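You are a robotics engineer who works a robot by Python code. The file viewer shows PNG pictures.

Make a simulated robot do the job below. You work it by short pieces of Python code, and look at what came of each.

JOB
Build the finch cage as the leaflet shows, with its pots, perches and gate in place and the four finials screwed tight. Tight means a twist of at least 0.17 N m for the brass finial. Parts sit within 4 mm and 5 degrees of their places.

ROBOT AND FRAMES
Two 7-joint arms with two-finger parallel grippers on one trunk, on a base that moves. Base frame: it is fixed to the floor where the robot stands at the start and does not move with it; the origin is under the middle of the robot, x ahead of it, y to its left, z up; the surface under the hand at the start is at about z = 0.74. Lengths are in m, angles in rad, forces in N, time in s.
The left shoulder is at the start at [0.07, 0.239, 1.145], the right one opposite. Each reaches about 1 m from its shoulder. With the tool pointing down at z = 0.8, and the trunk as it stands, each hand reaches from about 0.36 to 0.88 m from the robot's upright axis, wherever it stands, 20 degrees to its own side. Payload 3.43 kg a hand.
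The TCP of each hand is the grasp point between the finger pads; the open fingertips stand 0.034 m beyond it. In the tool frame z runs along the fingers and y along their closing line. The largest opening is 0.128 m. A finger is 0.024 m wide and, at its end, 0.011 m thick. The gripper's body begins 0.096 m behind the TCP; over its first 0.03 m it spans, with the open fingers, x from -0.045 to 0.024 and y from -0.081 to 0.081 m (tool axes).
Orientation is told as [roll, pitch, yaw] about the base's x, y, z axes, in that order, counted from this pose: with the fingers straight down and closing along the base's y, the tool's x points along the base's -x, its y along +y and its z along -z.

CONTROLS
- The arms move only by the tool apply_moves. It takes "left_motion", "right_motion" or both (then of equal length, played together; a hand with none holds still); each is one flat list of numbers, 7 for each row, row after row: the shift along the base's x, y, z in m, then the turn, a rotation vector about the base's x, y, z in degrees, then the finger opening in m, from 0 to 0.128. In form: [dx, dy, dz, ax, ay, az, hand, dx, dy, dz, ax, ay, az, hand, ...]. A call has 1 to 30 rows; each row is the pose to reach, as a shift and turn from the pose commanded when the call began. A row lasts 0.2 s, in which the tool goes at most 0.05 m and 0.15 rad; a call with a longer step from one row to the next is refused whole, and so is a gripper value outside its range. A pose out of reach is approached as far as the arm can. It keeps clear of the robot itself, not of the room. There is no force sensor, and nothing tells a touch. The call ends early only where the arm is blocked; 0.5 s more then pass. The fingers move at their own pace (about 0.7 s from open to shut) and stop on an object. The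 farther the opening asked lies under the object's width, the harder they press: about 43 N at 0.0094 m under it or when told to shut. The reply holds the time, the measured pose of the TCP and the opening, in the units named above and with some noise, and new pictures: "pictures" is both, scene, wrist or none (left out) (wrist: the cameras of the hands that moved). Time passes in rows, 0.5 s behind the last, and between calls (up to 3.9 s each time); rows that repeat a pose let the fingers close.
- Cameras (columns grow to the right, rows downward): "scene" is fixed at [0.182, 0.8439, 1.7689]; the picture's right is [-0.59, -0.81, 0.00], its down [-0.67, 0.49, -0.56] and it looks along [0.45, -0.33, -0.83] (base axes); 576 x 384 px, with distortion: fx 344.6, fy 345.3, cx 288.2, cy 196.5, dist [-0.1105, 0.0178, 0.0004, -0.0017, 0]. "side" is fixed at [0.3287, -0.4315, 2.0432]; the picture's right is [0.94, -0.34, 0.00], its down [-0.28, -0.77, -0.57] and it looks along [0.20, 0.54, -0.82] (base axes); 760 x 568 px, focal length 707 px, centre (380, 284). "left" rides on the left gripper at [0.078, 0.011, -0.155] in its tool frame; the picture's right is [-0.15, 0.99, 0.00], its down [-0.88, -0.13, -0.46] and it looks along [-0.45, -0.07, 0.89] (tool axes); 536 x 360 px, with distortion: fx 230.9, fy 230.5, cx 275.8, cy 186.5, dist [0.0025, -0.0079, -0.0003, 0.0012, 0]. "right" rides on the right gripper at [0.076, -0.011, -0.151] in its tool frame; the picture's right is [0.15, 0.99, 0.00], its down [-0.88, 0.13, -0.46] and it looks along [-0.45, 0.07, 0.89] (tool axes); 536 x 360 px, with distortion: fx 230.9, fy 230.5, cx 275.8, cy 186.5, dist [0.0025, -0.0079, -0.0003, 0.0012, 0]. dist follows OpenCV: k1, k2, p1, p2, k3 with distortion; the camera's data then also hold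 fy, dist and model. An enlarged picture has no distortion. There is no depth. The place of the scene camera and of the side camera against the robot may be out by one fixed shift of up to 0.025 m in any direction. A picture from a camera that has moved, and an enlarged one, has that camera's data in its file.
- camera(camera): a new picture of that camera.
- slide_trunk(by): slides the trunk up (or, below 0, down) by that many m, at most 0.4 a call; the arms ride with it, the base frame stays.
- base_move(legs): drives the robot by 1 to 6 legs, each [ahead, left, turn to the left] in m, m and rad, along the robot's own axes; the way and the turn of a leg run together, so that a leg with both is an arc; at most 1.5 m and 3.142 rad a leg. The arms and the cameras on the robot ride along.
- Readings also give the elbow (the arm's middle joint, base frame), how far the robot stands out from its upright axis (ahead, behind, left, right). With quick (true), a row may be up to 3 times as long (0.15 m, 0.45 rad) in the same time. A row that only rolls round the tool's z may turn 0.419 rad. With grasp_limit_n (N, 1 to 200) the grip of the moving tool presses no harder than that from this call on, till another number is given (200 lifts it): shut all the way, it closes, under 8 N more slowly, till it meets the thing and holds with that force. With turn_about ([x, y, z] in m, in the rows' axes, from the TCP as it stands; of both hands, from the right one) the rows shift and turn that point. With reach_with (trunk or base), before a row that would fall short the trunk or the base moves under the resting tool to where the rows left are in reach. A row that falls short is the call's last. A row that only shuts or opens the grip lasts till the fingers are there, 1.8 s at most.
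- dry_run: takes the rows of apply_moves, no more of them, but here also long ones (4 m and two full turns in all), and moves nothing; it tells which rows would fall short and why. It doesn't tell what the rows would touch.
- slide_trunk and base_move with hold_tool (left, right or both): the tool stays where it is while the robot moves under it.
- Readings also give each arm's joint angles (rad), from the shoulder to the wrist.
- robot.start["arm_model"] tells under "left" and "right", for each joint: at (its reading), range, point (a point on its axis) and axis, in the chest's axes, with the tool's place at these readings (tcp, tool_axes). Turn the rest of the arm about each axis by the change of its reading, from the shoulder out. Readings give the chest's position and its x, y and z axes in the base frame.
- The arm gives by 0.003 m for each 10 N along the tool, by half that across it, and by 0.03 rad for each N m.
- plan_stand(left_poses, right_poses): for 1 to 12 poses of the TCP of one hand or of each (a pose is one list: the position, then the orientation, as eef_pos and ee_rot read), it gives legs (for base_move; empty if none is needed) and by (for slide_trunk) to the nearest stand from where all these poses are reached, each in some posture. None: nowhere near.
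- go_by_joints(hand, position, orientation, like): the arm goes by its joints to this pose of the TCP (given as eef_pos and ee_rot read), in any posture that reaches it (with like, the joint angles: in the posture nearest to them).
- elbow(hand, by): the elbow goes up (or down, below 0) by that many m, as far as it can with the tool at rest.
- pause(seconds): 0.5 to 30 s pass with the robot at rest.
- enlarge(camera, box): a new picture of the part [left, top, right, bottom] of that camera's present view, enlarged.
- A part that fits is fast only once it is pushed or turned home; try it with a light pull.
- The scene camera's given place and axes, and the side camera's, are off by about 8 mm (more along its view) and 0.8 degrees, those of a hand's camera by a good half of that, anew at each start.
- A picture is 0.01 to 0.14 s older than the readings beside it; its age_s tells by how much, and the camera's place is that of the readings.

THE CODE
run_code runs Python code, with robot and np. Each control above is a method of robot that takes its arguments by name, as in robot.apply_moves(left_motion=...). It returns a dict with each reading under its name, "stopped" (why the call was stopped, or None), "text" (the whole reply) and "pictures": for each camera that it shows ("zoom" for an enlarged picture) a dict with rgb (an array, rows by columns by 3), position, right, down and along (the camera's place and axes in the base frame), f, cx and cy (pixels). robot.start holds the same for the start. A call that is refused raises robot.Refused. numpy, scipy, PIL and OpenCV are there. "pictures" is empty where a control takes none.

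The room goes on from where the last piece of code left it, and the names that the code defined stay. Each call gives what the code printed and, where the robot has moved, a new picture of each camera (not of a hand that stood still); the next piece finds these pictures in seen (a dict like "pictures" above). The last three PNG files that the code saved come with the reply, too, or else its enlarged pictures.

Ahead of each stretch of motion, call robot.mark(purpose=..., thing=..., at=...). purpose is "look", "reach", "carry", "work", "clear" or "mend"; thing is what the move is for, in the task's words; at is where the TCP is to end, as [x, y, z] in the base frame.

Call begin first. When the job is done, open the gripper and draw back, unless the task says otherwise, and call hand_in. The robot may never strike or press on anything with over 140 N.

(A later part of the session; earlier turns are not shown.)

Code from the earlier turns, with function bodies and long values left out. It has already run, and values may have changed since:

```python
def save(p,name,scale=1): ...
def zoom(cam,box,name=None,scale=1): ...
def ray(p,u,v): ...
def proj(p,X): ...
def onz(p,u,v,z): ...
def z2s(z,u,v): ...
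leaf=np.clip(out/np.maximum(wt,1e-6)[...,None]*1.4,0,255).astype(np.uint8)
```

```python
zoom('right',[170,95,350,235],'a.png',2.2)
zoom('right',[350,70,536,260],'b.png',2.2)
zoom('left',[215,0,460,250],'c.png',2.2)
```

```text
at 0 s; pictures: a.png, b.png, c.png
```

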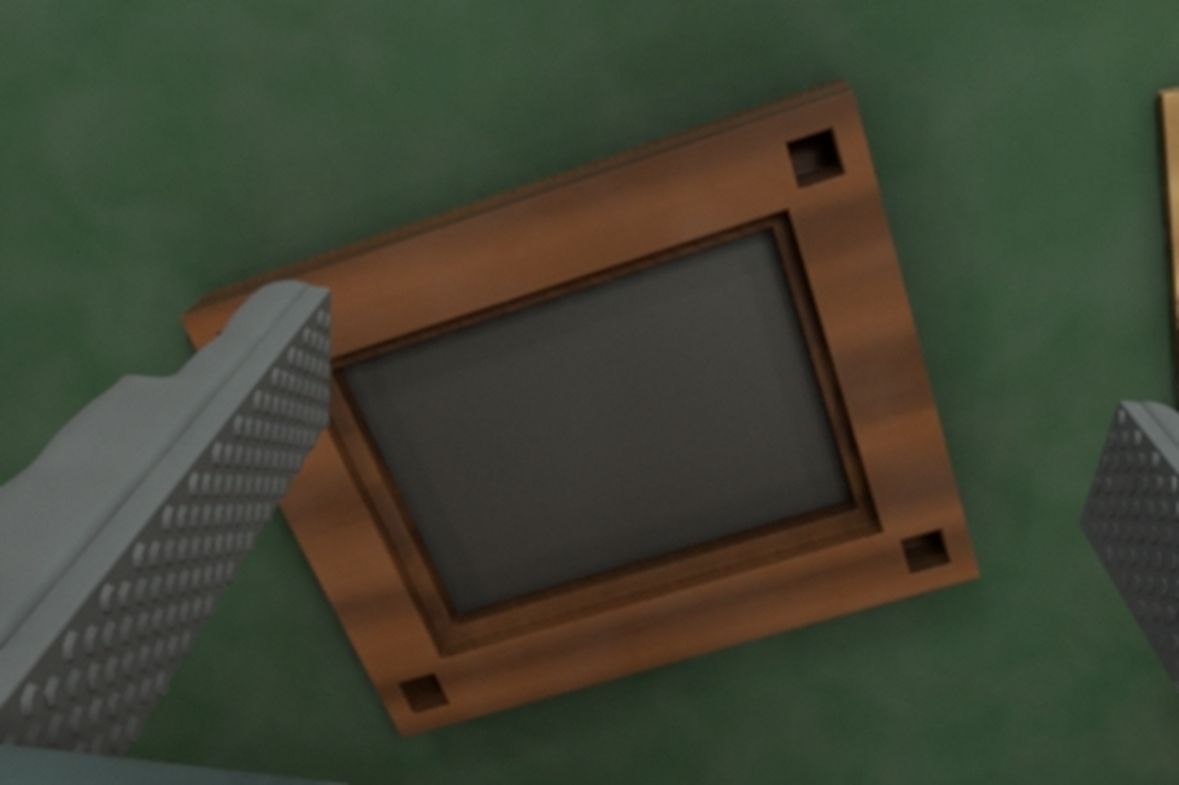

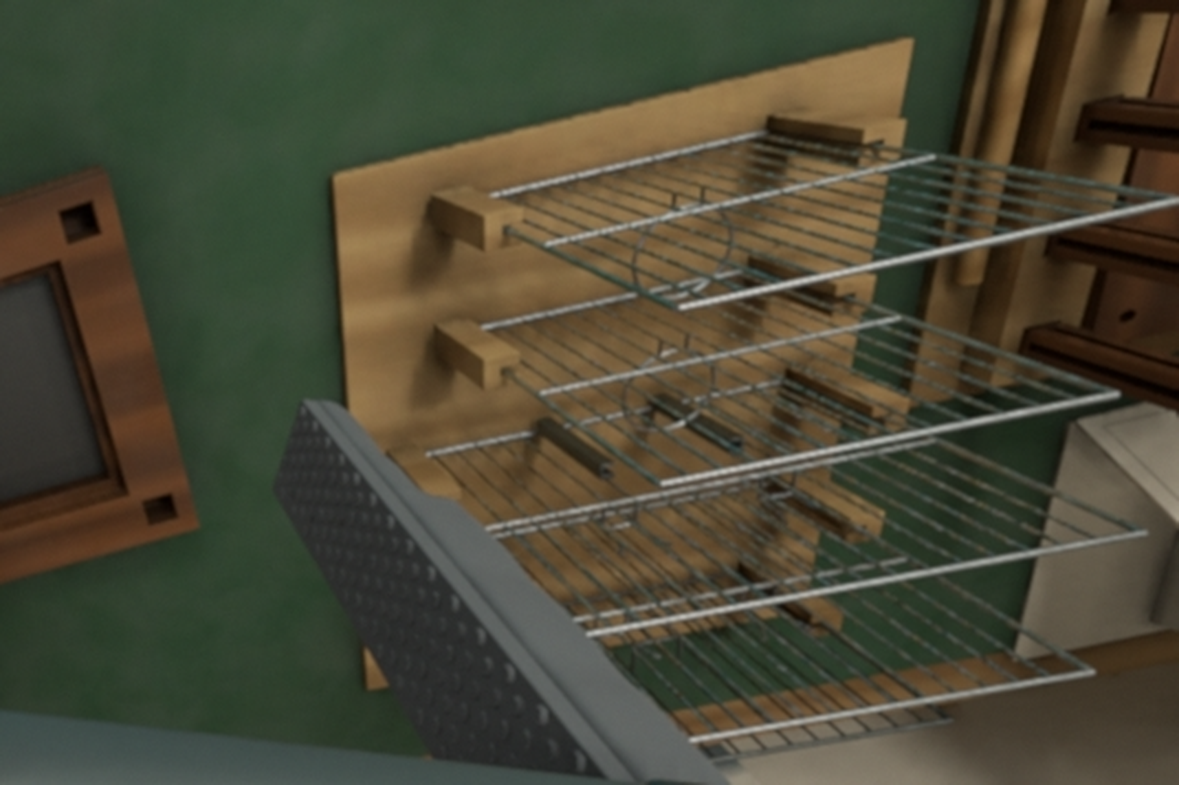

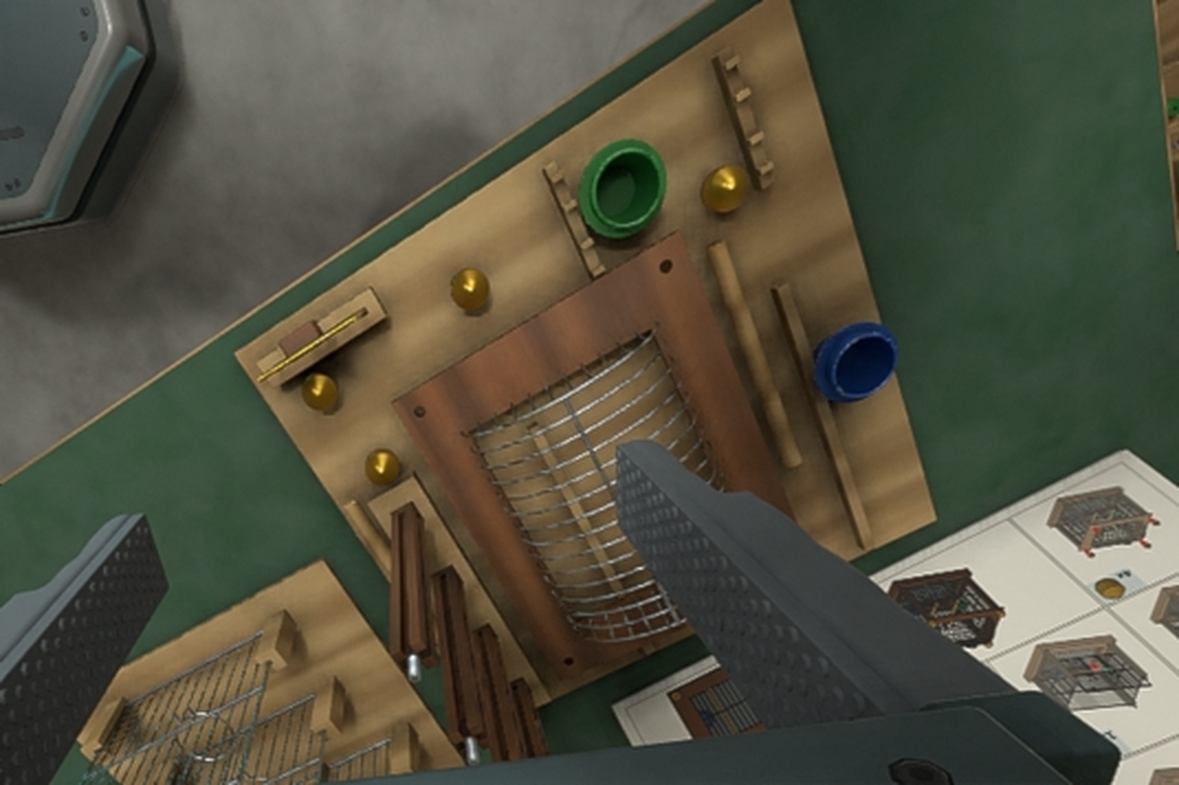

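```python
import time
from scipy.spatial.transform import Rotation as Rot
from scipy.optimize import least_squares
np.set_printoptions(precision=4,suppress=True,linewidth=160)
R0=np.diag([-1.,1,-1])
def rpy2R(rpy): return Rot.from_euler('xyz',rpy).as_matrix()@R0
def R2rpy(R): return Rot.from_matrix(R@R0.T).as_euler('xyz')
t0=time.time()
for c in ['left','right','scene']:
    r=robot.camera(camera=c); print(r.keys()); print({k:v for k,v in r['pictures'][c].items() if k!='rgb'})
print(time.time()-t0)
print(r['text'])
for i in range(4):
    r=robot.enlarge(camera='right',box=[200,100,290,160]); z=r['pictures']['zoom']
    print(z['position'],z['right'],z['along'],z['f'],z['cx'],z['cy'])
print(r.keys(), time.time()-t0)
r=robot.dry_run(right_motion=[0,0,0,0,0,0,0.128]); print(r)
```

```text
dict_keys(['stopped', 'text', 'taken', 'pictures'])
{'position': array([0.3407, 0.5428, 1.2675]), 'right': array([ 0.1456,  0.9893, -0.0012]), 'down': array([ 0.8816, -0.1292,  0.4538]), 'along': array([ 0.4488, -0.0671, -0.8911]), 'f': 230.9, 'cx': 275.8, 'cy': 186.5, 'fy': 230.5, 'dist': array([ 0.0025, -0.0079, -0.0003,  0.0012,  0.    ]), 'model': 'radial', 'age_s': 0.11}
dict_keys(['stopped', 'text', 'taken', 'pictures'])
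{'position': array([ 0.6302, -0.007 ,  1.259 ]), 'right': array([-0.1475,  0.9891,  0.0001]), 'down': array([0.8808, 0.1314, 0.455 ]), 'along': array([ 0.4499,  0.0672, -0.8905]), 'f': 230.9, 'cx': 275.8, 'cy': 186.5, 'fy': 230.5, 'dist': array([ 0.0025, -0.0079, -0.0003,  0.0012,  0.    ]), 'model': 'radial', 'age_s': 0.114}
dict_keys(['stopped', 'text', 'taken', 'pictures'])
{'position': array([0.182 , 0.8439, 1.7689]), 'right': array([-0.592, -0.806,  0.   ]), 'down': array([-0.6661,  0.4893, -0.5629]), 'along': array([ 0.4537, -0.3332, -0.8265]), 'f': 344.6, 'cx': 288.2, 'cy': 196.5, 'fy': 345.3, 'dist': array([-0.1105,  0.0178,  0.0004, -0.0017,  0.    ]), 'model': 'radial', 'age_s': 0.111}
2.0799524784088135
taken
[ 0.6302 -0.007   1.259 ] [-0.1475  0.9891  0.0001] [ 0.4499  0.0672 -0.8905] 1372.5 451.5 515.2
[ 0.6302 -0.007   1.259 ] [-0.1475  0.9891  0.0001] [ 0.4499  0.0672 -0.8905] 1372.5 451.5 515.2
[ 0.6302 -0.007   1.259 ] [-0.1475  0.9891  0.0001] [ 0.4499  0.0672 -0.8905] 1372.5 451.5 515.2
[ 0.6302 -0.007   1.259 ] [-0.1475  0.9891  0.0001] [ 0.4499  0.0672 -0.8905] 1372.5 451.5 515.2
dict_keys(['stopped', 'text', '5.94 times; it has an f, cx and cy of its own', 'pictures']) 3.2262728214263916
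{'stopped': None, 'text': 'every row is in reach', 'every row is in reach': '', 'pictures': {}}
at 0 s; pictures: scene, side, 034_zoom.png, 035_zoom.png, 036_zoom.png
```

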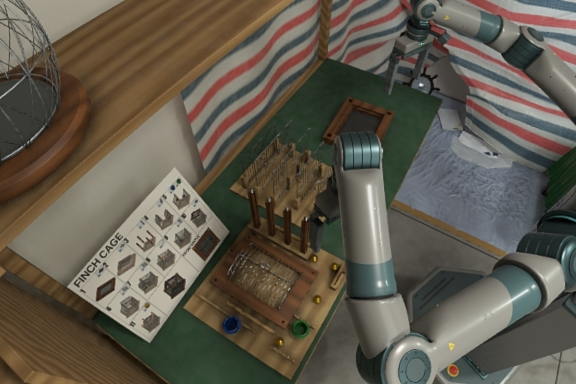

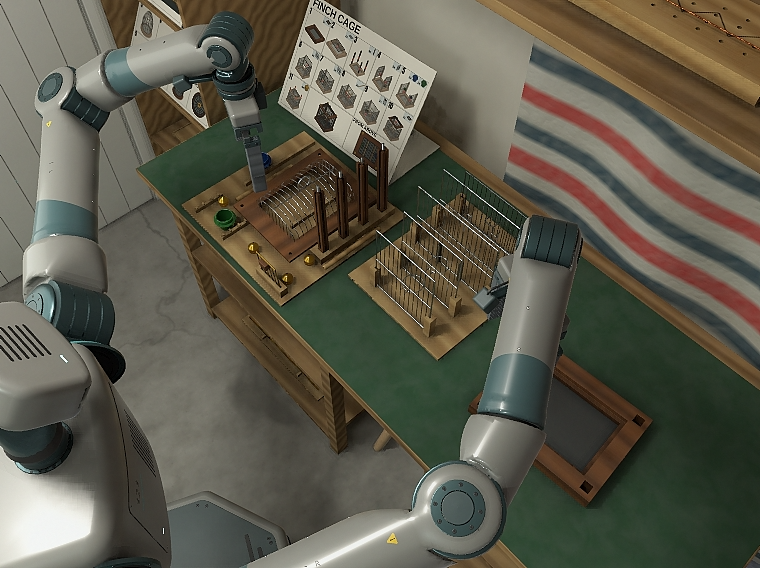

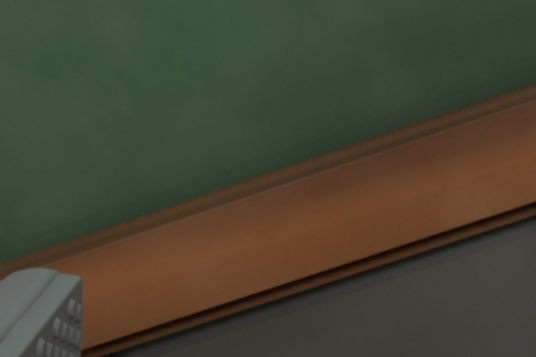

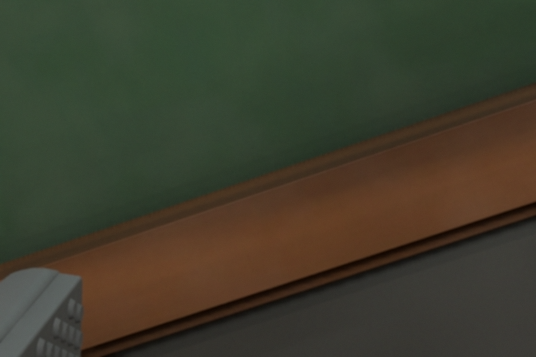

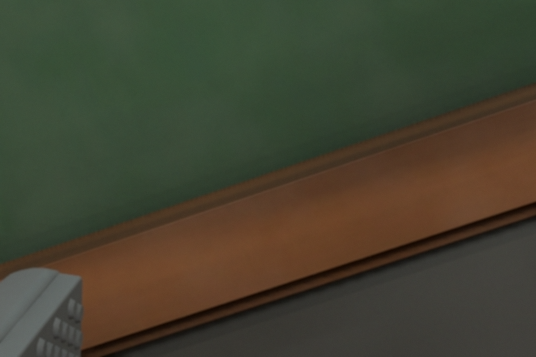

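```python
lib=r'''
import numpy as np, cv2, time, pickle
from PIL import Image
from scipy.spatial.transform import Rotation as Rot
from scipy.optimize import least_squares
SZ={'side':(760,568),'scene':(576,384),'left':(536,360),'right':(536,360)}
CORR={c:np.zeros(6) for c in SZ}
INTR={'side':(706.9,706.9,380.,284.,None),'scene':(344.6,345.3,288.2,196.5,[-0.1105,0.0178,0.0004,-0.0017,0]),
      'left':(230.9,230.5,275.8,186.5,[0.0025,-0.0079,-0.0003,0.0012,0]),'right':(230.9,230.5,275.8,186.5,[0.0025,-0.0079,-0.0003,0.0012,0])}
def orth(M):
    U,_,Vt=np.linalg.svd(M); return U@Vt
def rv(v): return Rot.from_rotvec(v).as_matrix()
class View:
    def pose(s,corr=None):
        c=CORR[s.cam] if corr is None else corr
        return s.p0+s.R0@c[:3], s.R0@rv(c[3:6])
    def proj(s,X,corr=None):
        p,R=s.pose(corr); c=(np.atleast_2d(np.array(X,float))-p)@R
        return np.stack([s.cx+s.f*c[:,0]/c[:,2],s.cy+s.f*c[:,1]/c[:,2]],1)
    def ray(s,u,v):
        p,R=s.pose(); d=R@np.array([(u-s.cx)/s.f,(v-s.cy)/s.f,1]); return p,d/np.linalg.norm(d)
    def onz(s,u,v,z):
        p,d=s.ray(u,v); return p+d*(z-p[2])/d[2]
    def onplane(s,u,v,P,n):
        p,d=s.ray(u,v); return p+d*((np.array(P)-p)@n)/(d@n)
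def mkview(cam,z):
    V=View(); V.cam=cam; V.p0=np.array(z['position']); V.R0=orth(np.stack([z['right'],z['down'],z['along']],1))
    V.f=z['f']; V.cx=z['cx']-.5; V.cy=z['cy']-.5; V.img=z['rgb']; return V
def undist(cam,uv):
    fx,fy,cx,cy,d=INTR[cam]
    return cv2.undistortPoints(np.array(uv,float).reshape(-1,1,2),np.array([[fx,0,cx],[0,fy,cy],[0,0,1]]),None if d is None else np.array(d,float)).reshape(-1,2)
def dist(cam,xy):
    fx,fy,cx,cy,d=INTR[cam]; xy=np.atleast_2d(xy); x,y=xy[:,0],xy[:,1]
    if d is not None:
        k1,k2,p1,p2,k3=d; r2=np.minimum(x*x+y*y,2.2); rad=1+k1*r2+k2*r2*r2
        x,y=x*rad+2*p1*x*y+p2*(r2+2*x*x), y*rad+p1*(r2+2*y*y)+2*p2*x*y
    return np.stack([cx+fx*x,cy+fy*y],1)
def hires(cam,box=None,S=6):
    W,H=SZ[cam]
    if box is None: box=[0,0,W,H]
    l,t,r,b=max(box[0],0),max(box[1],0),min(box[2],W),min(box[3],H)
    tw,th=int(W/S),int(H/S)
    nx=max(1,int(np.ceil((r-l-4)/(tw-6)))); ny=max(1,int(np.ceil((b-t-4)/(th-6))))
    xs=np.linspace(l,r-tw,nx) if nx>1 else [(l+r-tw)/2]; ys=np.linspace(t,b-th,ny) if ny>1 else [(t+b-th)/2]
    zs=[]
    for x in xs:
        for y in ys:
            x=int(np.clip(x,0,W-tw)); y=int(np.clip(y,0,H-th))
            zs.append(robot.enlarge(camera=cam,box=[x,y,x+tw,y+th])['pictures']['zoom'])
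    c=undist(cam,[[l,t],[r,t],[r,b],[l,b]]); lo=c.min(0); hi=c.max(0)
    V=mkview(cam,zs[0]); V.f=INTR[cam][0]*S; V.cx=-lo[0]*V.f; V.cy=-lo[1]*V.f
    w,h=((hi-lo)*V.f).astype(int); out=np.zeros((h,w,3),np.float32); wt=np.zeros((h,w),np.float32)
    for z in zs:
        k=z['f']/V.f; M=np.float32([[k,0,z['cx']-.5-k*V.cx],[0,k,z['cy']-.5-k*V.cy]])
        hh,ww=z['rgb'].shape[:2]
        wx=np.minimum(np.arange(ww)+1,ww-np.arange(ww)); wy=np.minimum(np.arange(hh)+1,hh-np.arange(hh))
        ww_=(np.minimum(wx[None,:],wy[:,None]).astype(np.float32))**2
        im=cv2.warpAffine(z['rgb'],M,(w,h),flags=cv2.INTER_CUBIC|cv2.WARP_INVERSE_MAP,borderMode=cv2.BORDER_REPLICATE)
        w_=cv2.warpAffine(ww_,M,(w,h),flags=cv2.INTER_LINEAR|cv2.WARP_INVERSE_MAP)
        out+=im*w_[...,None]; wt+=w_
    V.img=np.clip(out/np.maximum(wt,1e-6)[...,None],0,255).astype(np.uint8)
    return V
def gam(im,g=0.7): return (255*(im/255.)**g).astype(np.uint8)
def crop(V,c,half,k=1,g=0.7,segs=None,pts=None,grid=0):
    hx,hy=(half,half) if np.isscalar(half) else half
    w,h=int(2*hx*k),int(2*hy*k); x0,y0=c[0]-hx,c[1]-hy
    src=V.img if k>=0.8 else cv2.GaussianBlur(V.img,(0,0),0.4/k)
    im=cv2.warpAffine(src,np.float32([[1/k,0,x0],[0,1/k,y0]]),(w,h),flags=cv2.INTER_CUBIC|cv2.WARP_INVERSE_MAP)
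    im=gam(im,g).copy(); T=lambda q:tuple(int(round(a*16)) for a in np.clip((np.array(q)-[x0,y0])*k,-1e5,1e5))
    if segs is not None:
        ov=im.copy()
        for s in segs:
            q=V.proj(np.array(s[:2])); cv2.line(ov,T(q[0]),T(q[1]),(255,0,255),1,cv2.LINE_AA,4)
        im=cv2.addWeighted(ov,0.7,im,0.3,0)
    if pts is not None and len(pts):
        for q in V.proj(pts): cv2.circle(im,T(q),40,(0,255,255),1,cv2.LINE_AA,4)
    if grid:
        for x in np.arange(np.ceil(x0/grid)*grid,x0+2*hx,grid):
            X=int(round((x-x0)*k)); cv2.line(im,(X,0),(X,8),(255,255,0),1); cv2.putText(im,str(int(x)),(X+2,18),0,0.4,(255,255,0),1,cv2.LINE_AA)
        for y in np.arange(np.ceil(y0/grid)*grid,y0+2*hy,grid):
            Y=int(round((y-y0)*k)); cv2.line(im,(0,Y),(8,Y),(255,255,0),1); cv2.putText(im,str(int(y)),(10,Y+4),0,0.4,(255,255,0),1,cv2.LINE_AA)
    return im
def wr(im,name='a.png'): Image.fromarray(im).save(name)
def tile(ims,n):
    h=max(i.shape[0] for i in ims); w=max(i.shape[1] for i in ims); m=(len(ims)+n-1)//n
    out=np.zeros((h*m,w*n,3),np.uint8)
    for j,i in enumerate(ims): out[(j//n)*h:(j//n)*h+i.shape[0],(j%n)*w:(j%n)*w+i.shape[1]]=i
    return out
def tri(obs):
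    A=np.zeros((3,3)); b=np.zeros(3); rs=[V.ray(u,v) for V,u,v in obs]
    for p,d in rs: M=np.eye(3)-np.outer(d,d); A+=M; b+=M@p
    X=np.linalg.solve(A,b); return X,[round(float(np.linalg.norm(np.cross(X-p,d)))*1000,2) for p,d in rs]
'''
open('lib1.py','w').write(lib); exec(lib)
t0=time.time()
S0=hires('side',[130,100,680,520]); C0=hires('scene',[170,50,450,384]); L0=hires('left',[130,0,470,270]); Rr0=hires('right',[40,60,536,290])
print(time.time()-t0,[v.img.shape for v in (S0,C0,L0,Rr0)])
def whole(V,name,k): 
    h,w=V.img.shape[:2]; wr(crop(V,(w/2,h/2),(w/2,h/2),k),name)
whole(S0,'a.png',0.5); whole(C0,'b.png',0.5)
```

```text
112.84275531768799 [(2520, 3300, 3), (2114, 1775, 3), (1634, 2056, 3), (1400, 3016, 3)]
at 0 s; pictures: a.png, b.png
```

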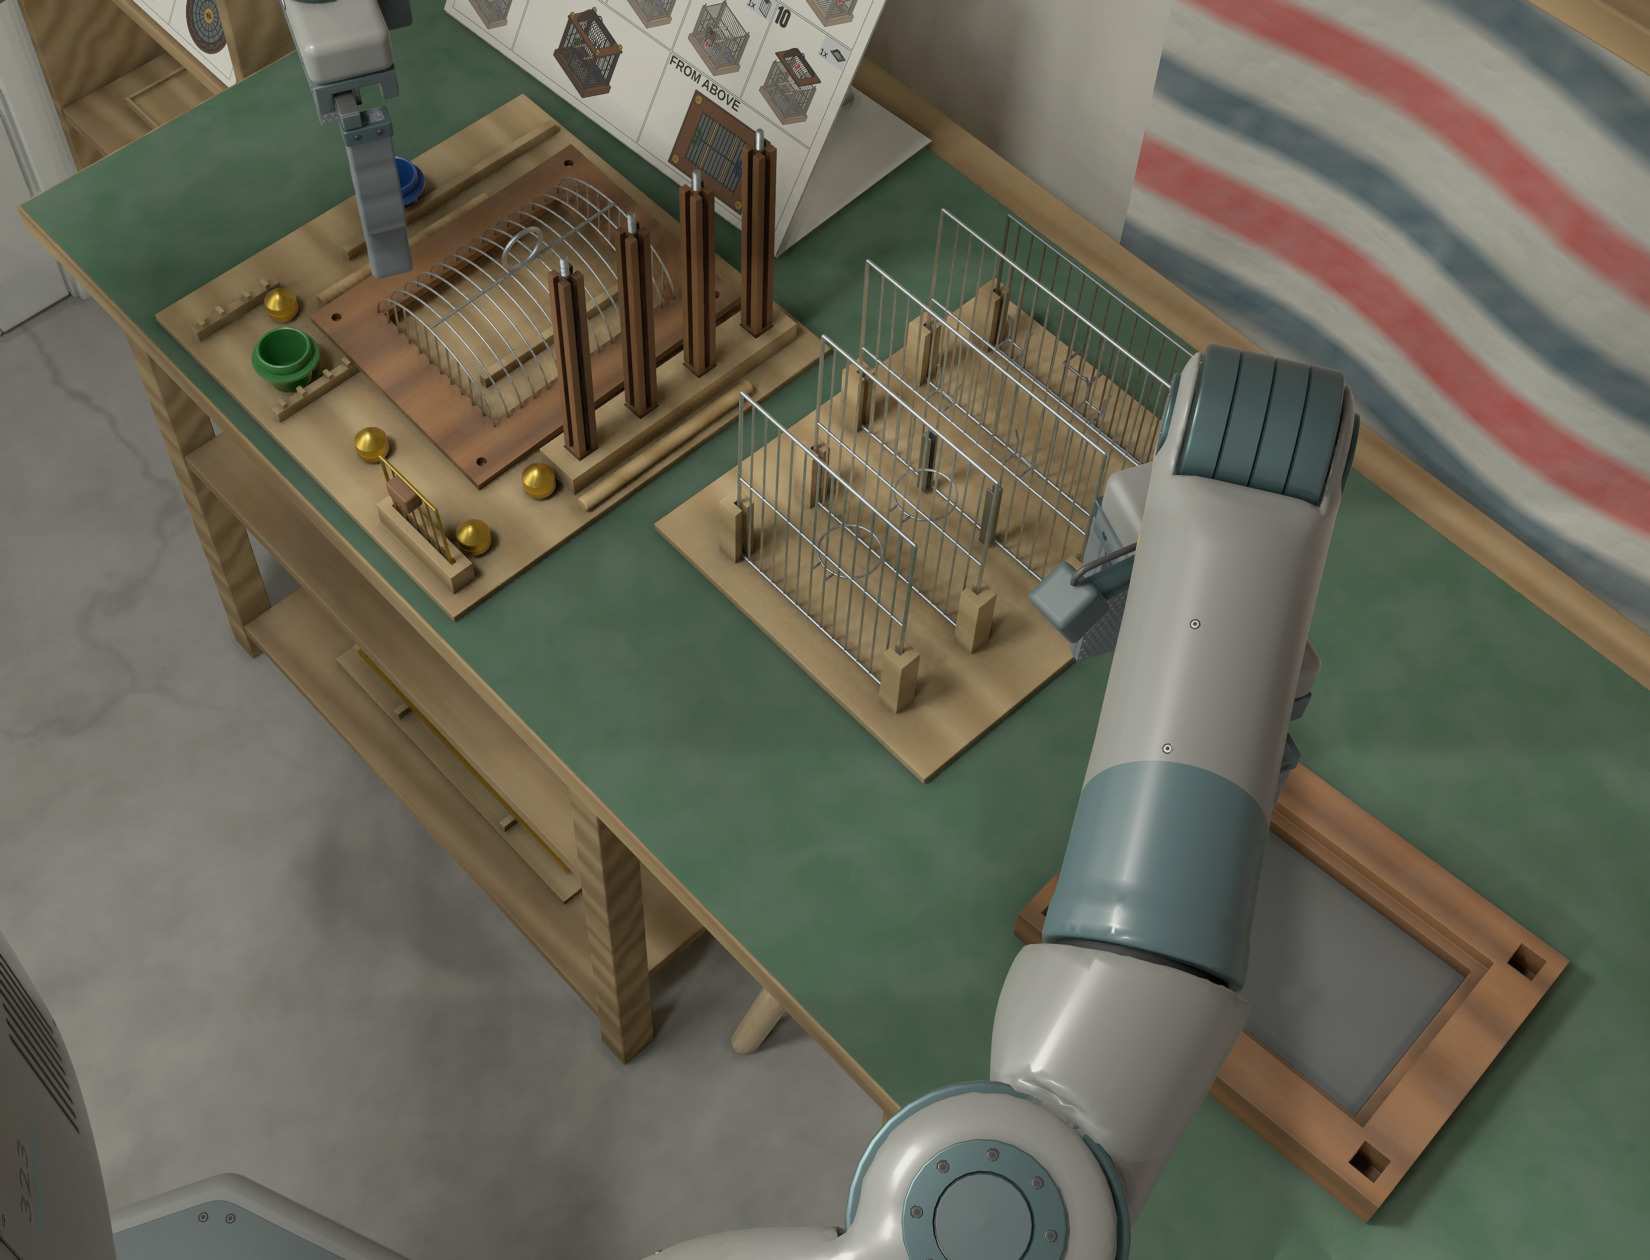

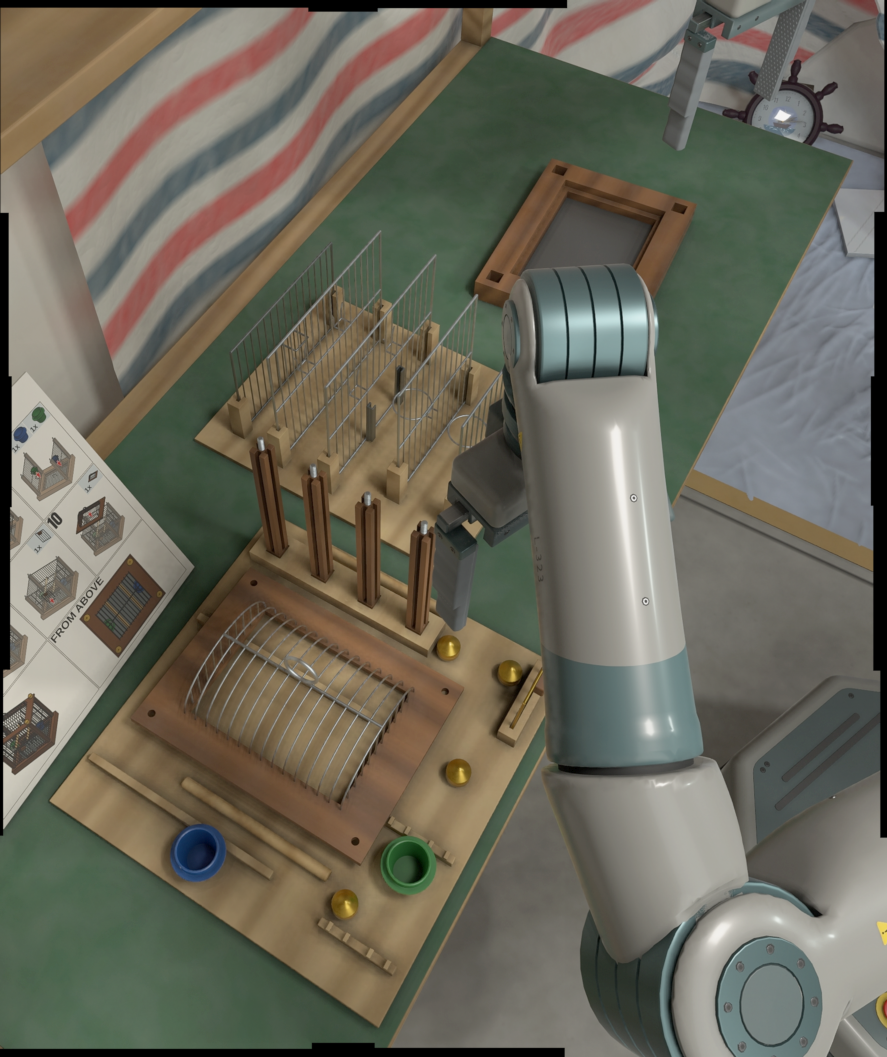

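```python
F={'h1':((336,317),(355,841)),'h2':((481,462),(445,691)),'h3':((569,163),(151,713)),'h4':((717,294),(254,583)),
't1':((156,317),(378,1026)),'t2':((523,94),(50,800)),'t3':((456,616),None),'r1':((655,525),None),'r2':((926,778),None),'r3':(None,(195,438)),
'w1a':((742,393),None),'w1b':((915,547),None),'w2a':((823,336),(398,428)),'w2b':((998,486),(476,296)),'w3a':((867,262),(326,386)),'w3b':((1105,452),(436,256)),
'w4a':((943,210),(269,355)),'w4b':(None,(380,232)),'w5a':((1008,215),(231,351)),'w5b':(None,(332,245)),
'p1':((565,259),(423,523)),'p2':((631,214),(366,494)),'p3':((696,173),(313,467)),'p4':((759,131),(261,440)),
'b1':((1569,963),(553,160)),'b2':((1381,1198),(696,203)),'b3':((1019,915),None),'b4':(None,(476,286)),
's1':((1526,962),(560,170)),'s2':((1369,1162),(680,208)),'s4':(None,(495,276))}
PT={}
for n,(a,b) in F.items():
    if a and b:
        PT[n],e=tri([(S0,a[0]*2,a[1]*2),(C0,b[0]*2,b[1]*2)]); print(n,PT[n],e)
MON=[]
def montage(items,name='a.png',half=36,k=2.5,n=8,g=0.7):
    # items: (label, view, (u,v))
    ims=[]; reg=[]
    for j,(lab,V,c) in enumerate(items):
        im=crop(V,c,half,k,g); h=im.shape[0]//2
        for d in (1,-1):
            cv2.line(im,(h+d*12,h),(h+d*24,h),(0,255,255),1); cv2.line(im,(h,h+d*12),(h,h+d*24),(0,255,255),1)
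        cv2.putText(im,lab,(3,13),0,0.45,(255,255,0),1,cv2.LINE_AA); im[-1]=0; im[:,-1]=0
        ims.append(im); reg.append((lab,V,np.array(c,float),((j%n)*2*h+h,(j//n)*2*h+h),k))
    wr(tile(ims,n),name); return reg
whole(L0,'a.png',0.5); whole(Rr0,'b.png',0.5)
```

```text
h1 [0.3933 0.711  0.7916] [5.75, 5.75]
h2 [0.4627 0.549  0.7733] [6.07, 6.07]
h3 [0.6104 0.802  0.7973] [7.9, 7.9]
h4 [0.6811 0.6401 0.7791] [9.03, 9.03]
t1 [0.2613 0.7813 0.7691] [4.43, 4.43]
t2 [0.6038 0.9217 0.7704] [8.09, 8.09]
w2a [0.6866 0.454  0.9187] [19.63, 19.63]
w2b [0.7536 0.2866 0.9381] [7.38, 7.38]
w3a [0.7443 0.493  0.9434] [7.31, 7.31]
w3b [0.8277 0.2852 0.9409] [9.12, 9.12]
w4a [0.8121 0.5182 0.9459] [7.81, 7.81]
w5a [0.8729 0.5324 0.905 ] [8.25, 8.25]
p1 [0.5385 0.5302 0.9856] [6.95, 6.95]
p2 [0.5926 0.5532 0.9865] [7.24, 7.24]
p3 [0.6464 0.5748 0.9858] [8.16, 8.16]
p4 [0.7006 0.5969 0.9867] [8.95, 8.95]
b1 [ 1.0049 -0.0828  0.7775] [8.76, 8.76]
b2 [ 0.8138 -0.1761  0.7836] [8.57, 8.57]
s1 [ 0.979  -0.0733  0.7804] [7.71, 7.71]
s2 [ 0.8204 -0.1535  0.7807] [7.37, 7.37]
at 0 s; pictures: a.png, b.png
```

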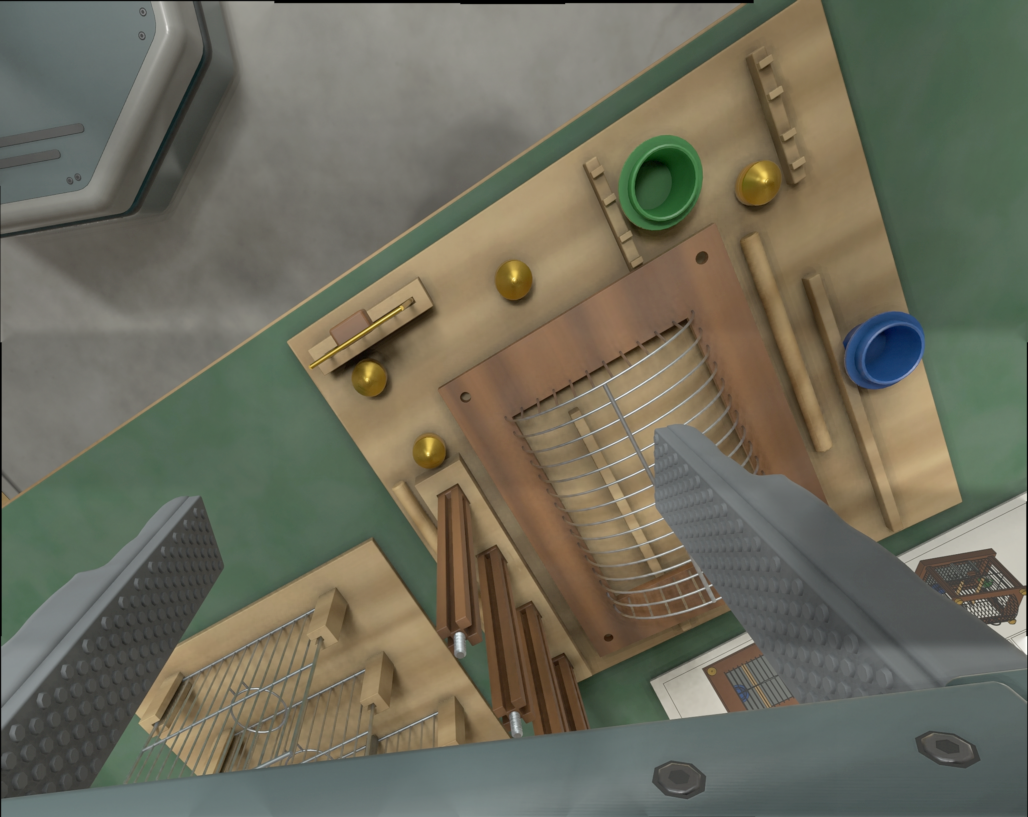

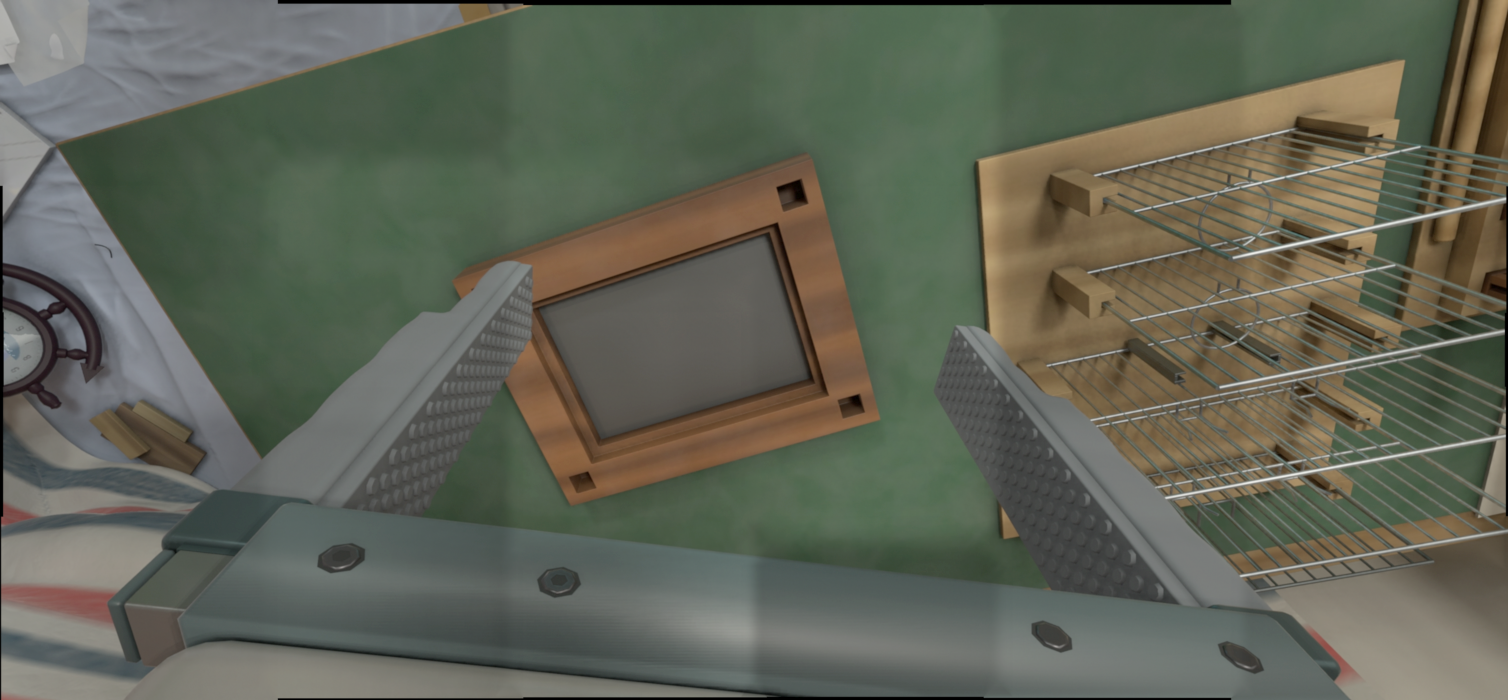

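```python
FL={'h1':(701,257),'h2':(465,397),'h4':(608,637),'t2':(961,502),'t3':(288,342),'r1':(373,538),'c1':(715,223),'c2':(439,387)}
FR={'b1':(573,505),'b2':(453,286),'b3':(811,162),'b4':(879,419),'s1':(582,482),'s3':(791,195),'s4':(851,405),'r2':(978,160),'r1':(1405,60),'w1b':(1232,258),'w2b':(1220,386),'w3b':(1167,498),'w4b':(1240,577),'T1':(56,147)}
F['c1']=((311,319),(361,859)); F['c2']=((478,485),(463,688)); F['c3']=((571,145),(132,717)); F['T1']=(None,(852,160))
items=[]
for n,(a,b) in F.items():
    if a: items.append((n+' S',S0,(a[0]*2,a[1]*2)))
regS=montage(items,'a.png',half=40,k=2.5,n=7)
items=[]
for n,(a,b) in F.items():
    if b: items.append((n+' C',C0,(b[0]*2,b[1]*2)))
regC=montage(items,'b.png',half=40,k=2.5,n=7)
items=[(n+' L',L0,(a[0]*2,a[1]*2)) for n,a in FL.items()]+[(n+' R',Rr0,(a[0]*2,a[1]*2)) for n,a in FR.items()]
regH=montage(items,'c.png',half=40,k=2.5,n=7)
```

```text
at 0 s; pictures: a.png, b.png, c.png
```

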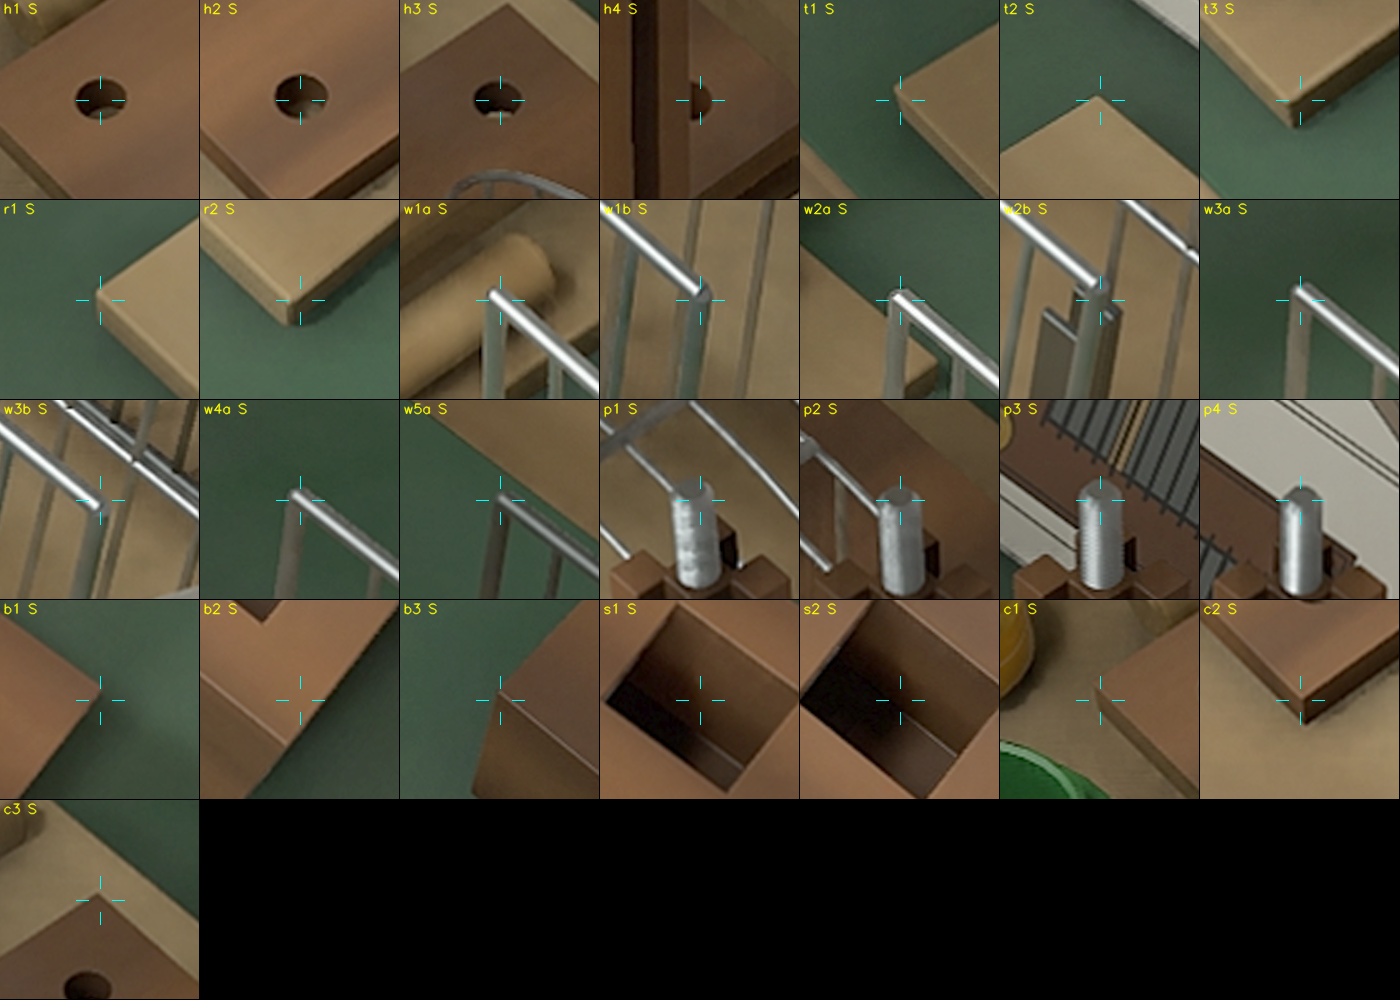

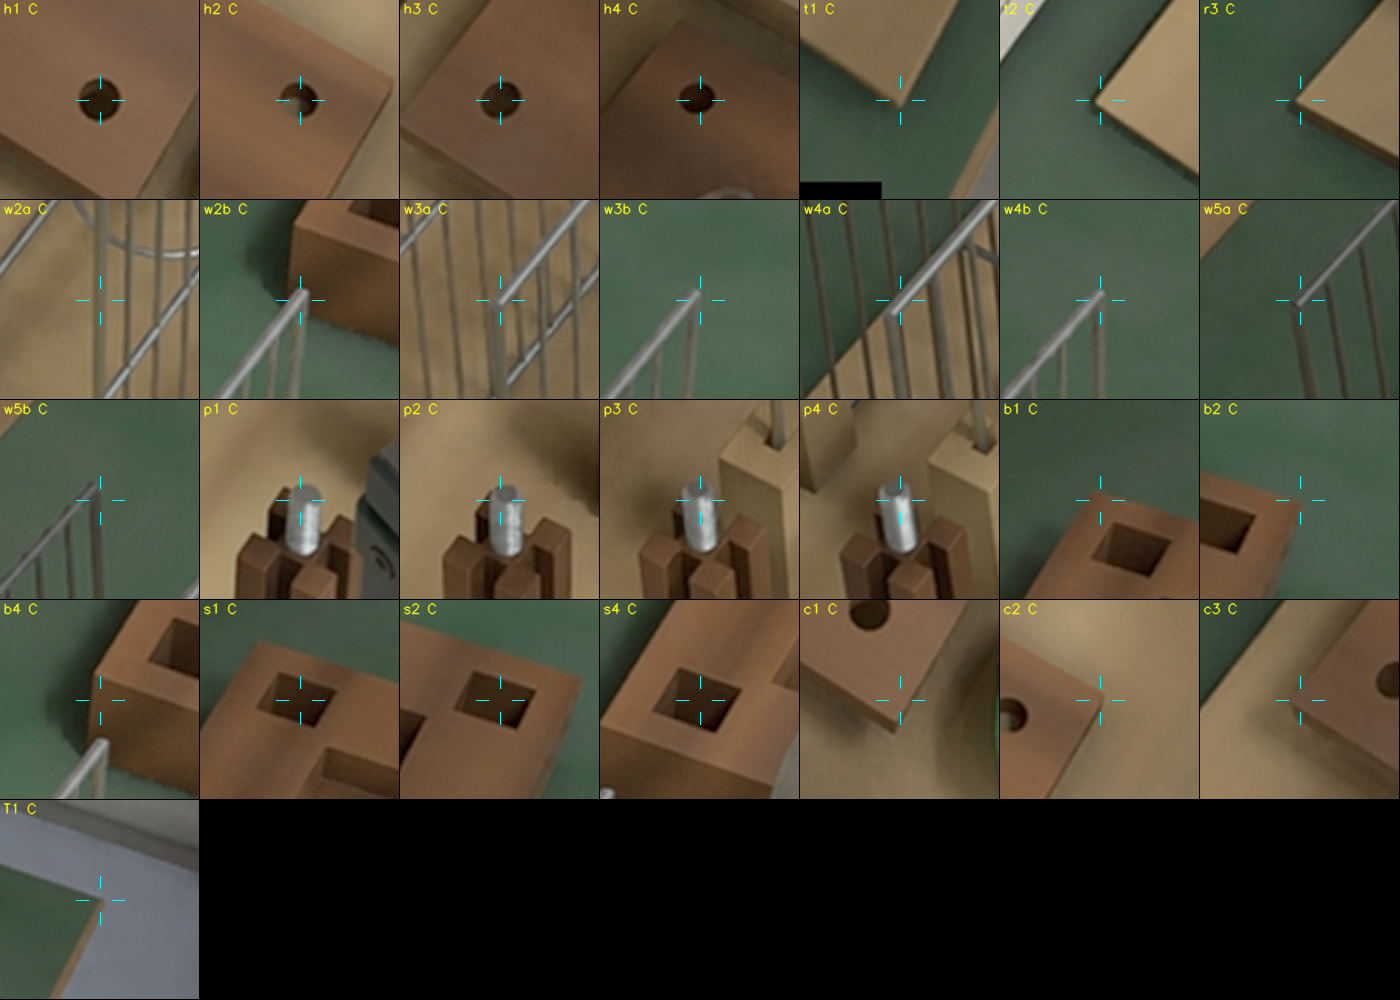

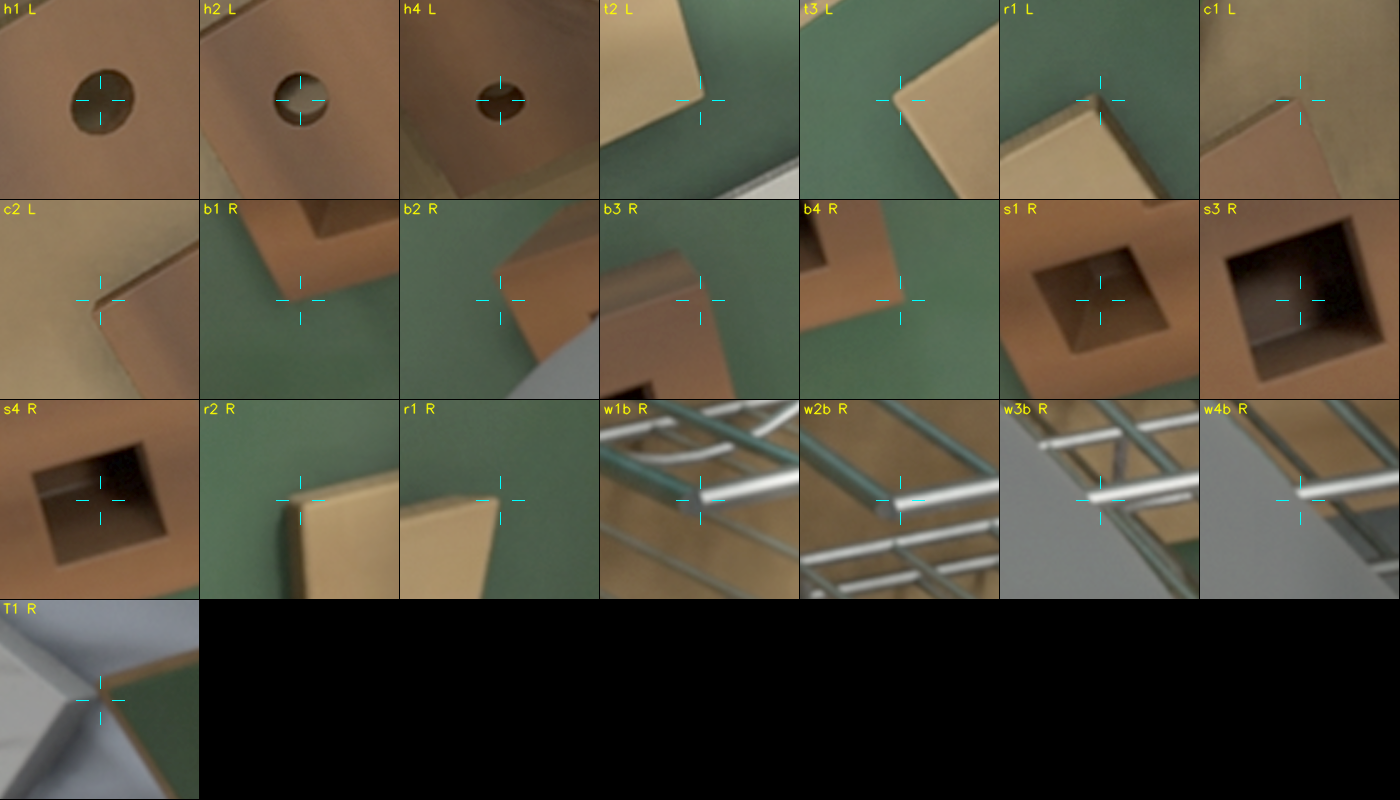

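```python
OBS=[]  # (name, view, u, v, sigma_px)
def take(reg,d,sig=1.0,add=True):
    out={}
    for lab,V,c,m,k in reg:
        key=lab if lab in d else lab.split()[0]
        if key in d:
            q=c+(np.array(d[key])-np.array(m))/k; out[lab]=(V,q[0],q[1])
            if add: OBS.append((lab.split()[0],V,q[0],q[1],sig))
    return out
take(regS,dict(h1=(101,99),h2=(302,96),h3=(498,100),h4=(688,101),t1=(896,89),t2=(1098,95),t3=(1294,107),r1=(98,292),r2=(291,305),w1a=(494,295),w1b=(699,293),w2a=(898,296),w2b=(1097,290),w3a=(1299,291),w3b=(95,508),w4a=(294,495),w5a=(500,500),p1=(692,492),p2=(900,496),p3=(1100,496),p4=(1301,496),b1=(103,690),b2=(283,749),b3=(497,693),s1=(702.5,697.5),s2=(897,698),c1=(1094,690),c2=(1304,700),c3=(97,893)))
take(regC,dict(h1=(99,100),h2=(299,100),h3=(501,100),h4=(697,98),t1=(901,100),t2=(1095,102),r3=(1295,100),w2b=(302,295),w3a=(500,302),w3b=(696,294),w4a=(893,315),w4b=(1100,294),w5a=(1299,304),w5b=(95,486),p1=(305,493),p2=(506,494),p3=(698,490),p4=(894,490),b1=(1097,490),b2=(1304,498),b4=(94,674),s1=(299,700),s2=(496,700),s4=(697,700),c1=(894,720),c2=(1106,697),c3=(1292,705),T1=(103,901)))
take(regH,{'h1 L':(103,102),'h2 L':(301,99),'h4 L':(501,102),'t2 L':(704,96),'t3 L':(892,98),'r1 L':(1095,107),'c1 L':(1298,100),'c2 L':(93,313),'b1 R':(287,303),'b2 R':(492,271),'b3 R':(703,287),'b4 R':(906,301),'s1 R':(1102,300),'s3 R':(1306,299),'s4 R':(100,504),'r2 R':(300,503),'r1 R':(499,501),'w1b R':(697,498),'w2b R':(893,506),'T1 R':(105,697)})
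# nominal hand-eye from start readings
st=robot.start
HE={}
for h,V in (('left',L0),('right',Rr0)):
    Rt=rpy2R(st[h+'_ee_rot']); pt=np.array(st[h+'_eef_pos'])
    HE[h]=(Rt.T@(V.p0-pt),Rt.T@V.R0); print(h,st[h+'_eef_pos'],st[h+'_ee_rot'],HE[h])
def toolpose(V):
    t,R=HE[V.cam]; Rt=V.R0@R.T; return V.p0-Rt@t,Rt
def padsegs(p,R,op,L=0.06):
    out=[]
    for s in (-1,1):
        q=[np.array(a) for a in ([.012,s*op/2,.034-L],[.012,s*op/2,.034],[-.012,s*op/2,.034],[-.012,s*op/2,.034-L])]
        out+=[(p+R@q[i],p+R@q[i+1]) for i in range(3)]
    return out
ims=[]
for V in (L0,Rr0):
    p,R=toolpose(V)
    for s in (-1,1):
        ims.append(crop(V,V.proj(p+R@[0,s*.064,.026])[0],150,1.3,segs=padsegs(p,R,.128)))
for h in ('left','right'):
    p=np.array(st[h+'_eef_pos']); R=rpy2R(st[h+'_ee_rot'])
    for V in (S0,C0):
        ims.append(crop(V,V.proj(p+R@[0,0,.02])[0],195,1,segs=padsegs(p,R,.128)))
wr(tile(ims,4))
```

```text
left [0.4182, 0.5317, 1.1128] [-0.001, 0.0, 0.001] (array([ 0.0775,  0.011 , -0.1547]), array([[-0.1466, -0.8815, -0.4488],
       [ 0.9892, -0.1305, -0.0667],
       [ 0.0002, -0.4537,  0.8912]]))
right [0.7067, 0.0046, 1.1083] [-0.002, 0.002, 0.001] (array([ 0.0768, -0.0118, -0.1505]), array([[ 0.1466, -0.88  , -0.4518],
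       [ 0.9892,  0.1296,  0.0685],
       [-0.0018, -0.457 ,  0.8895]]))
at 0 s; pictures: a.png
```

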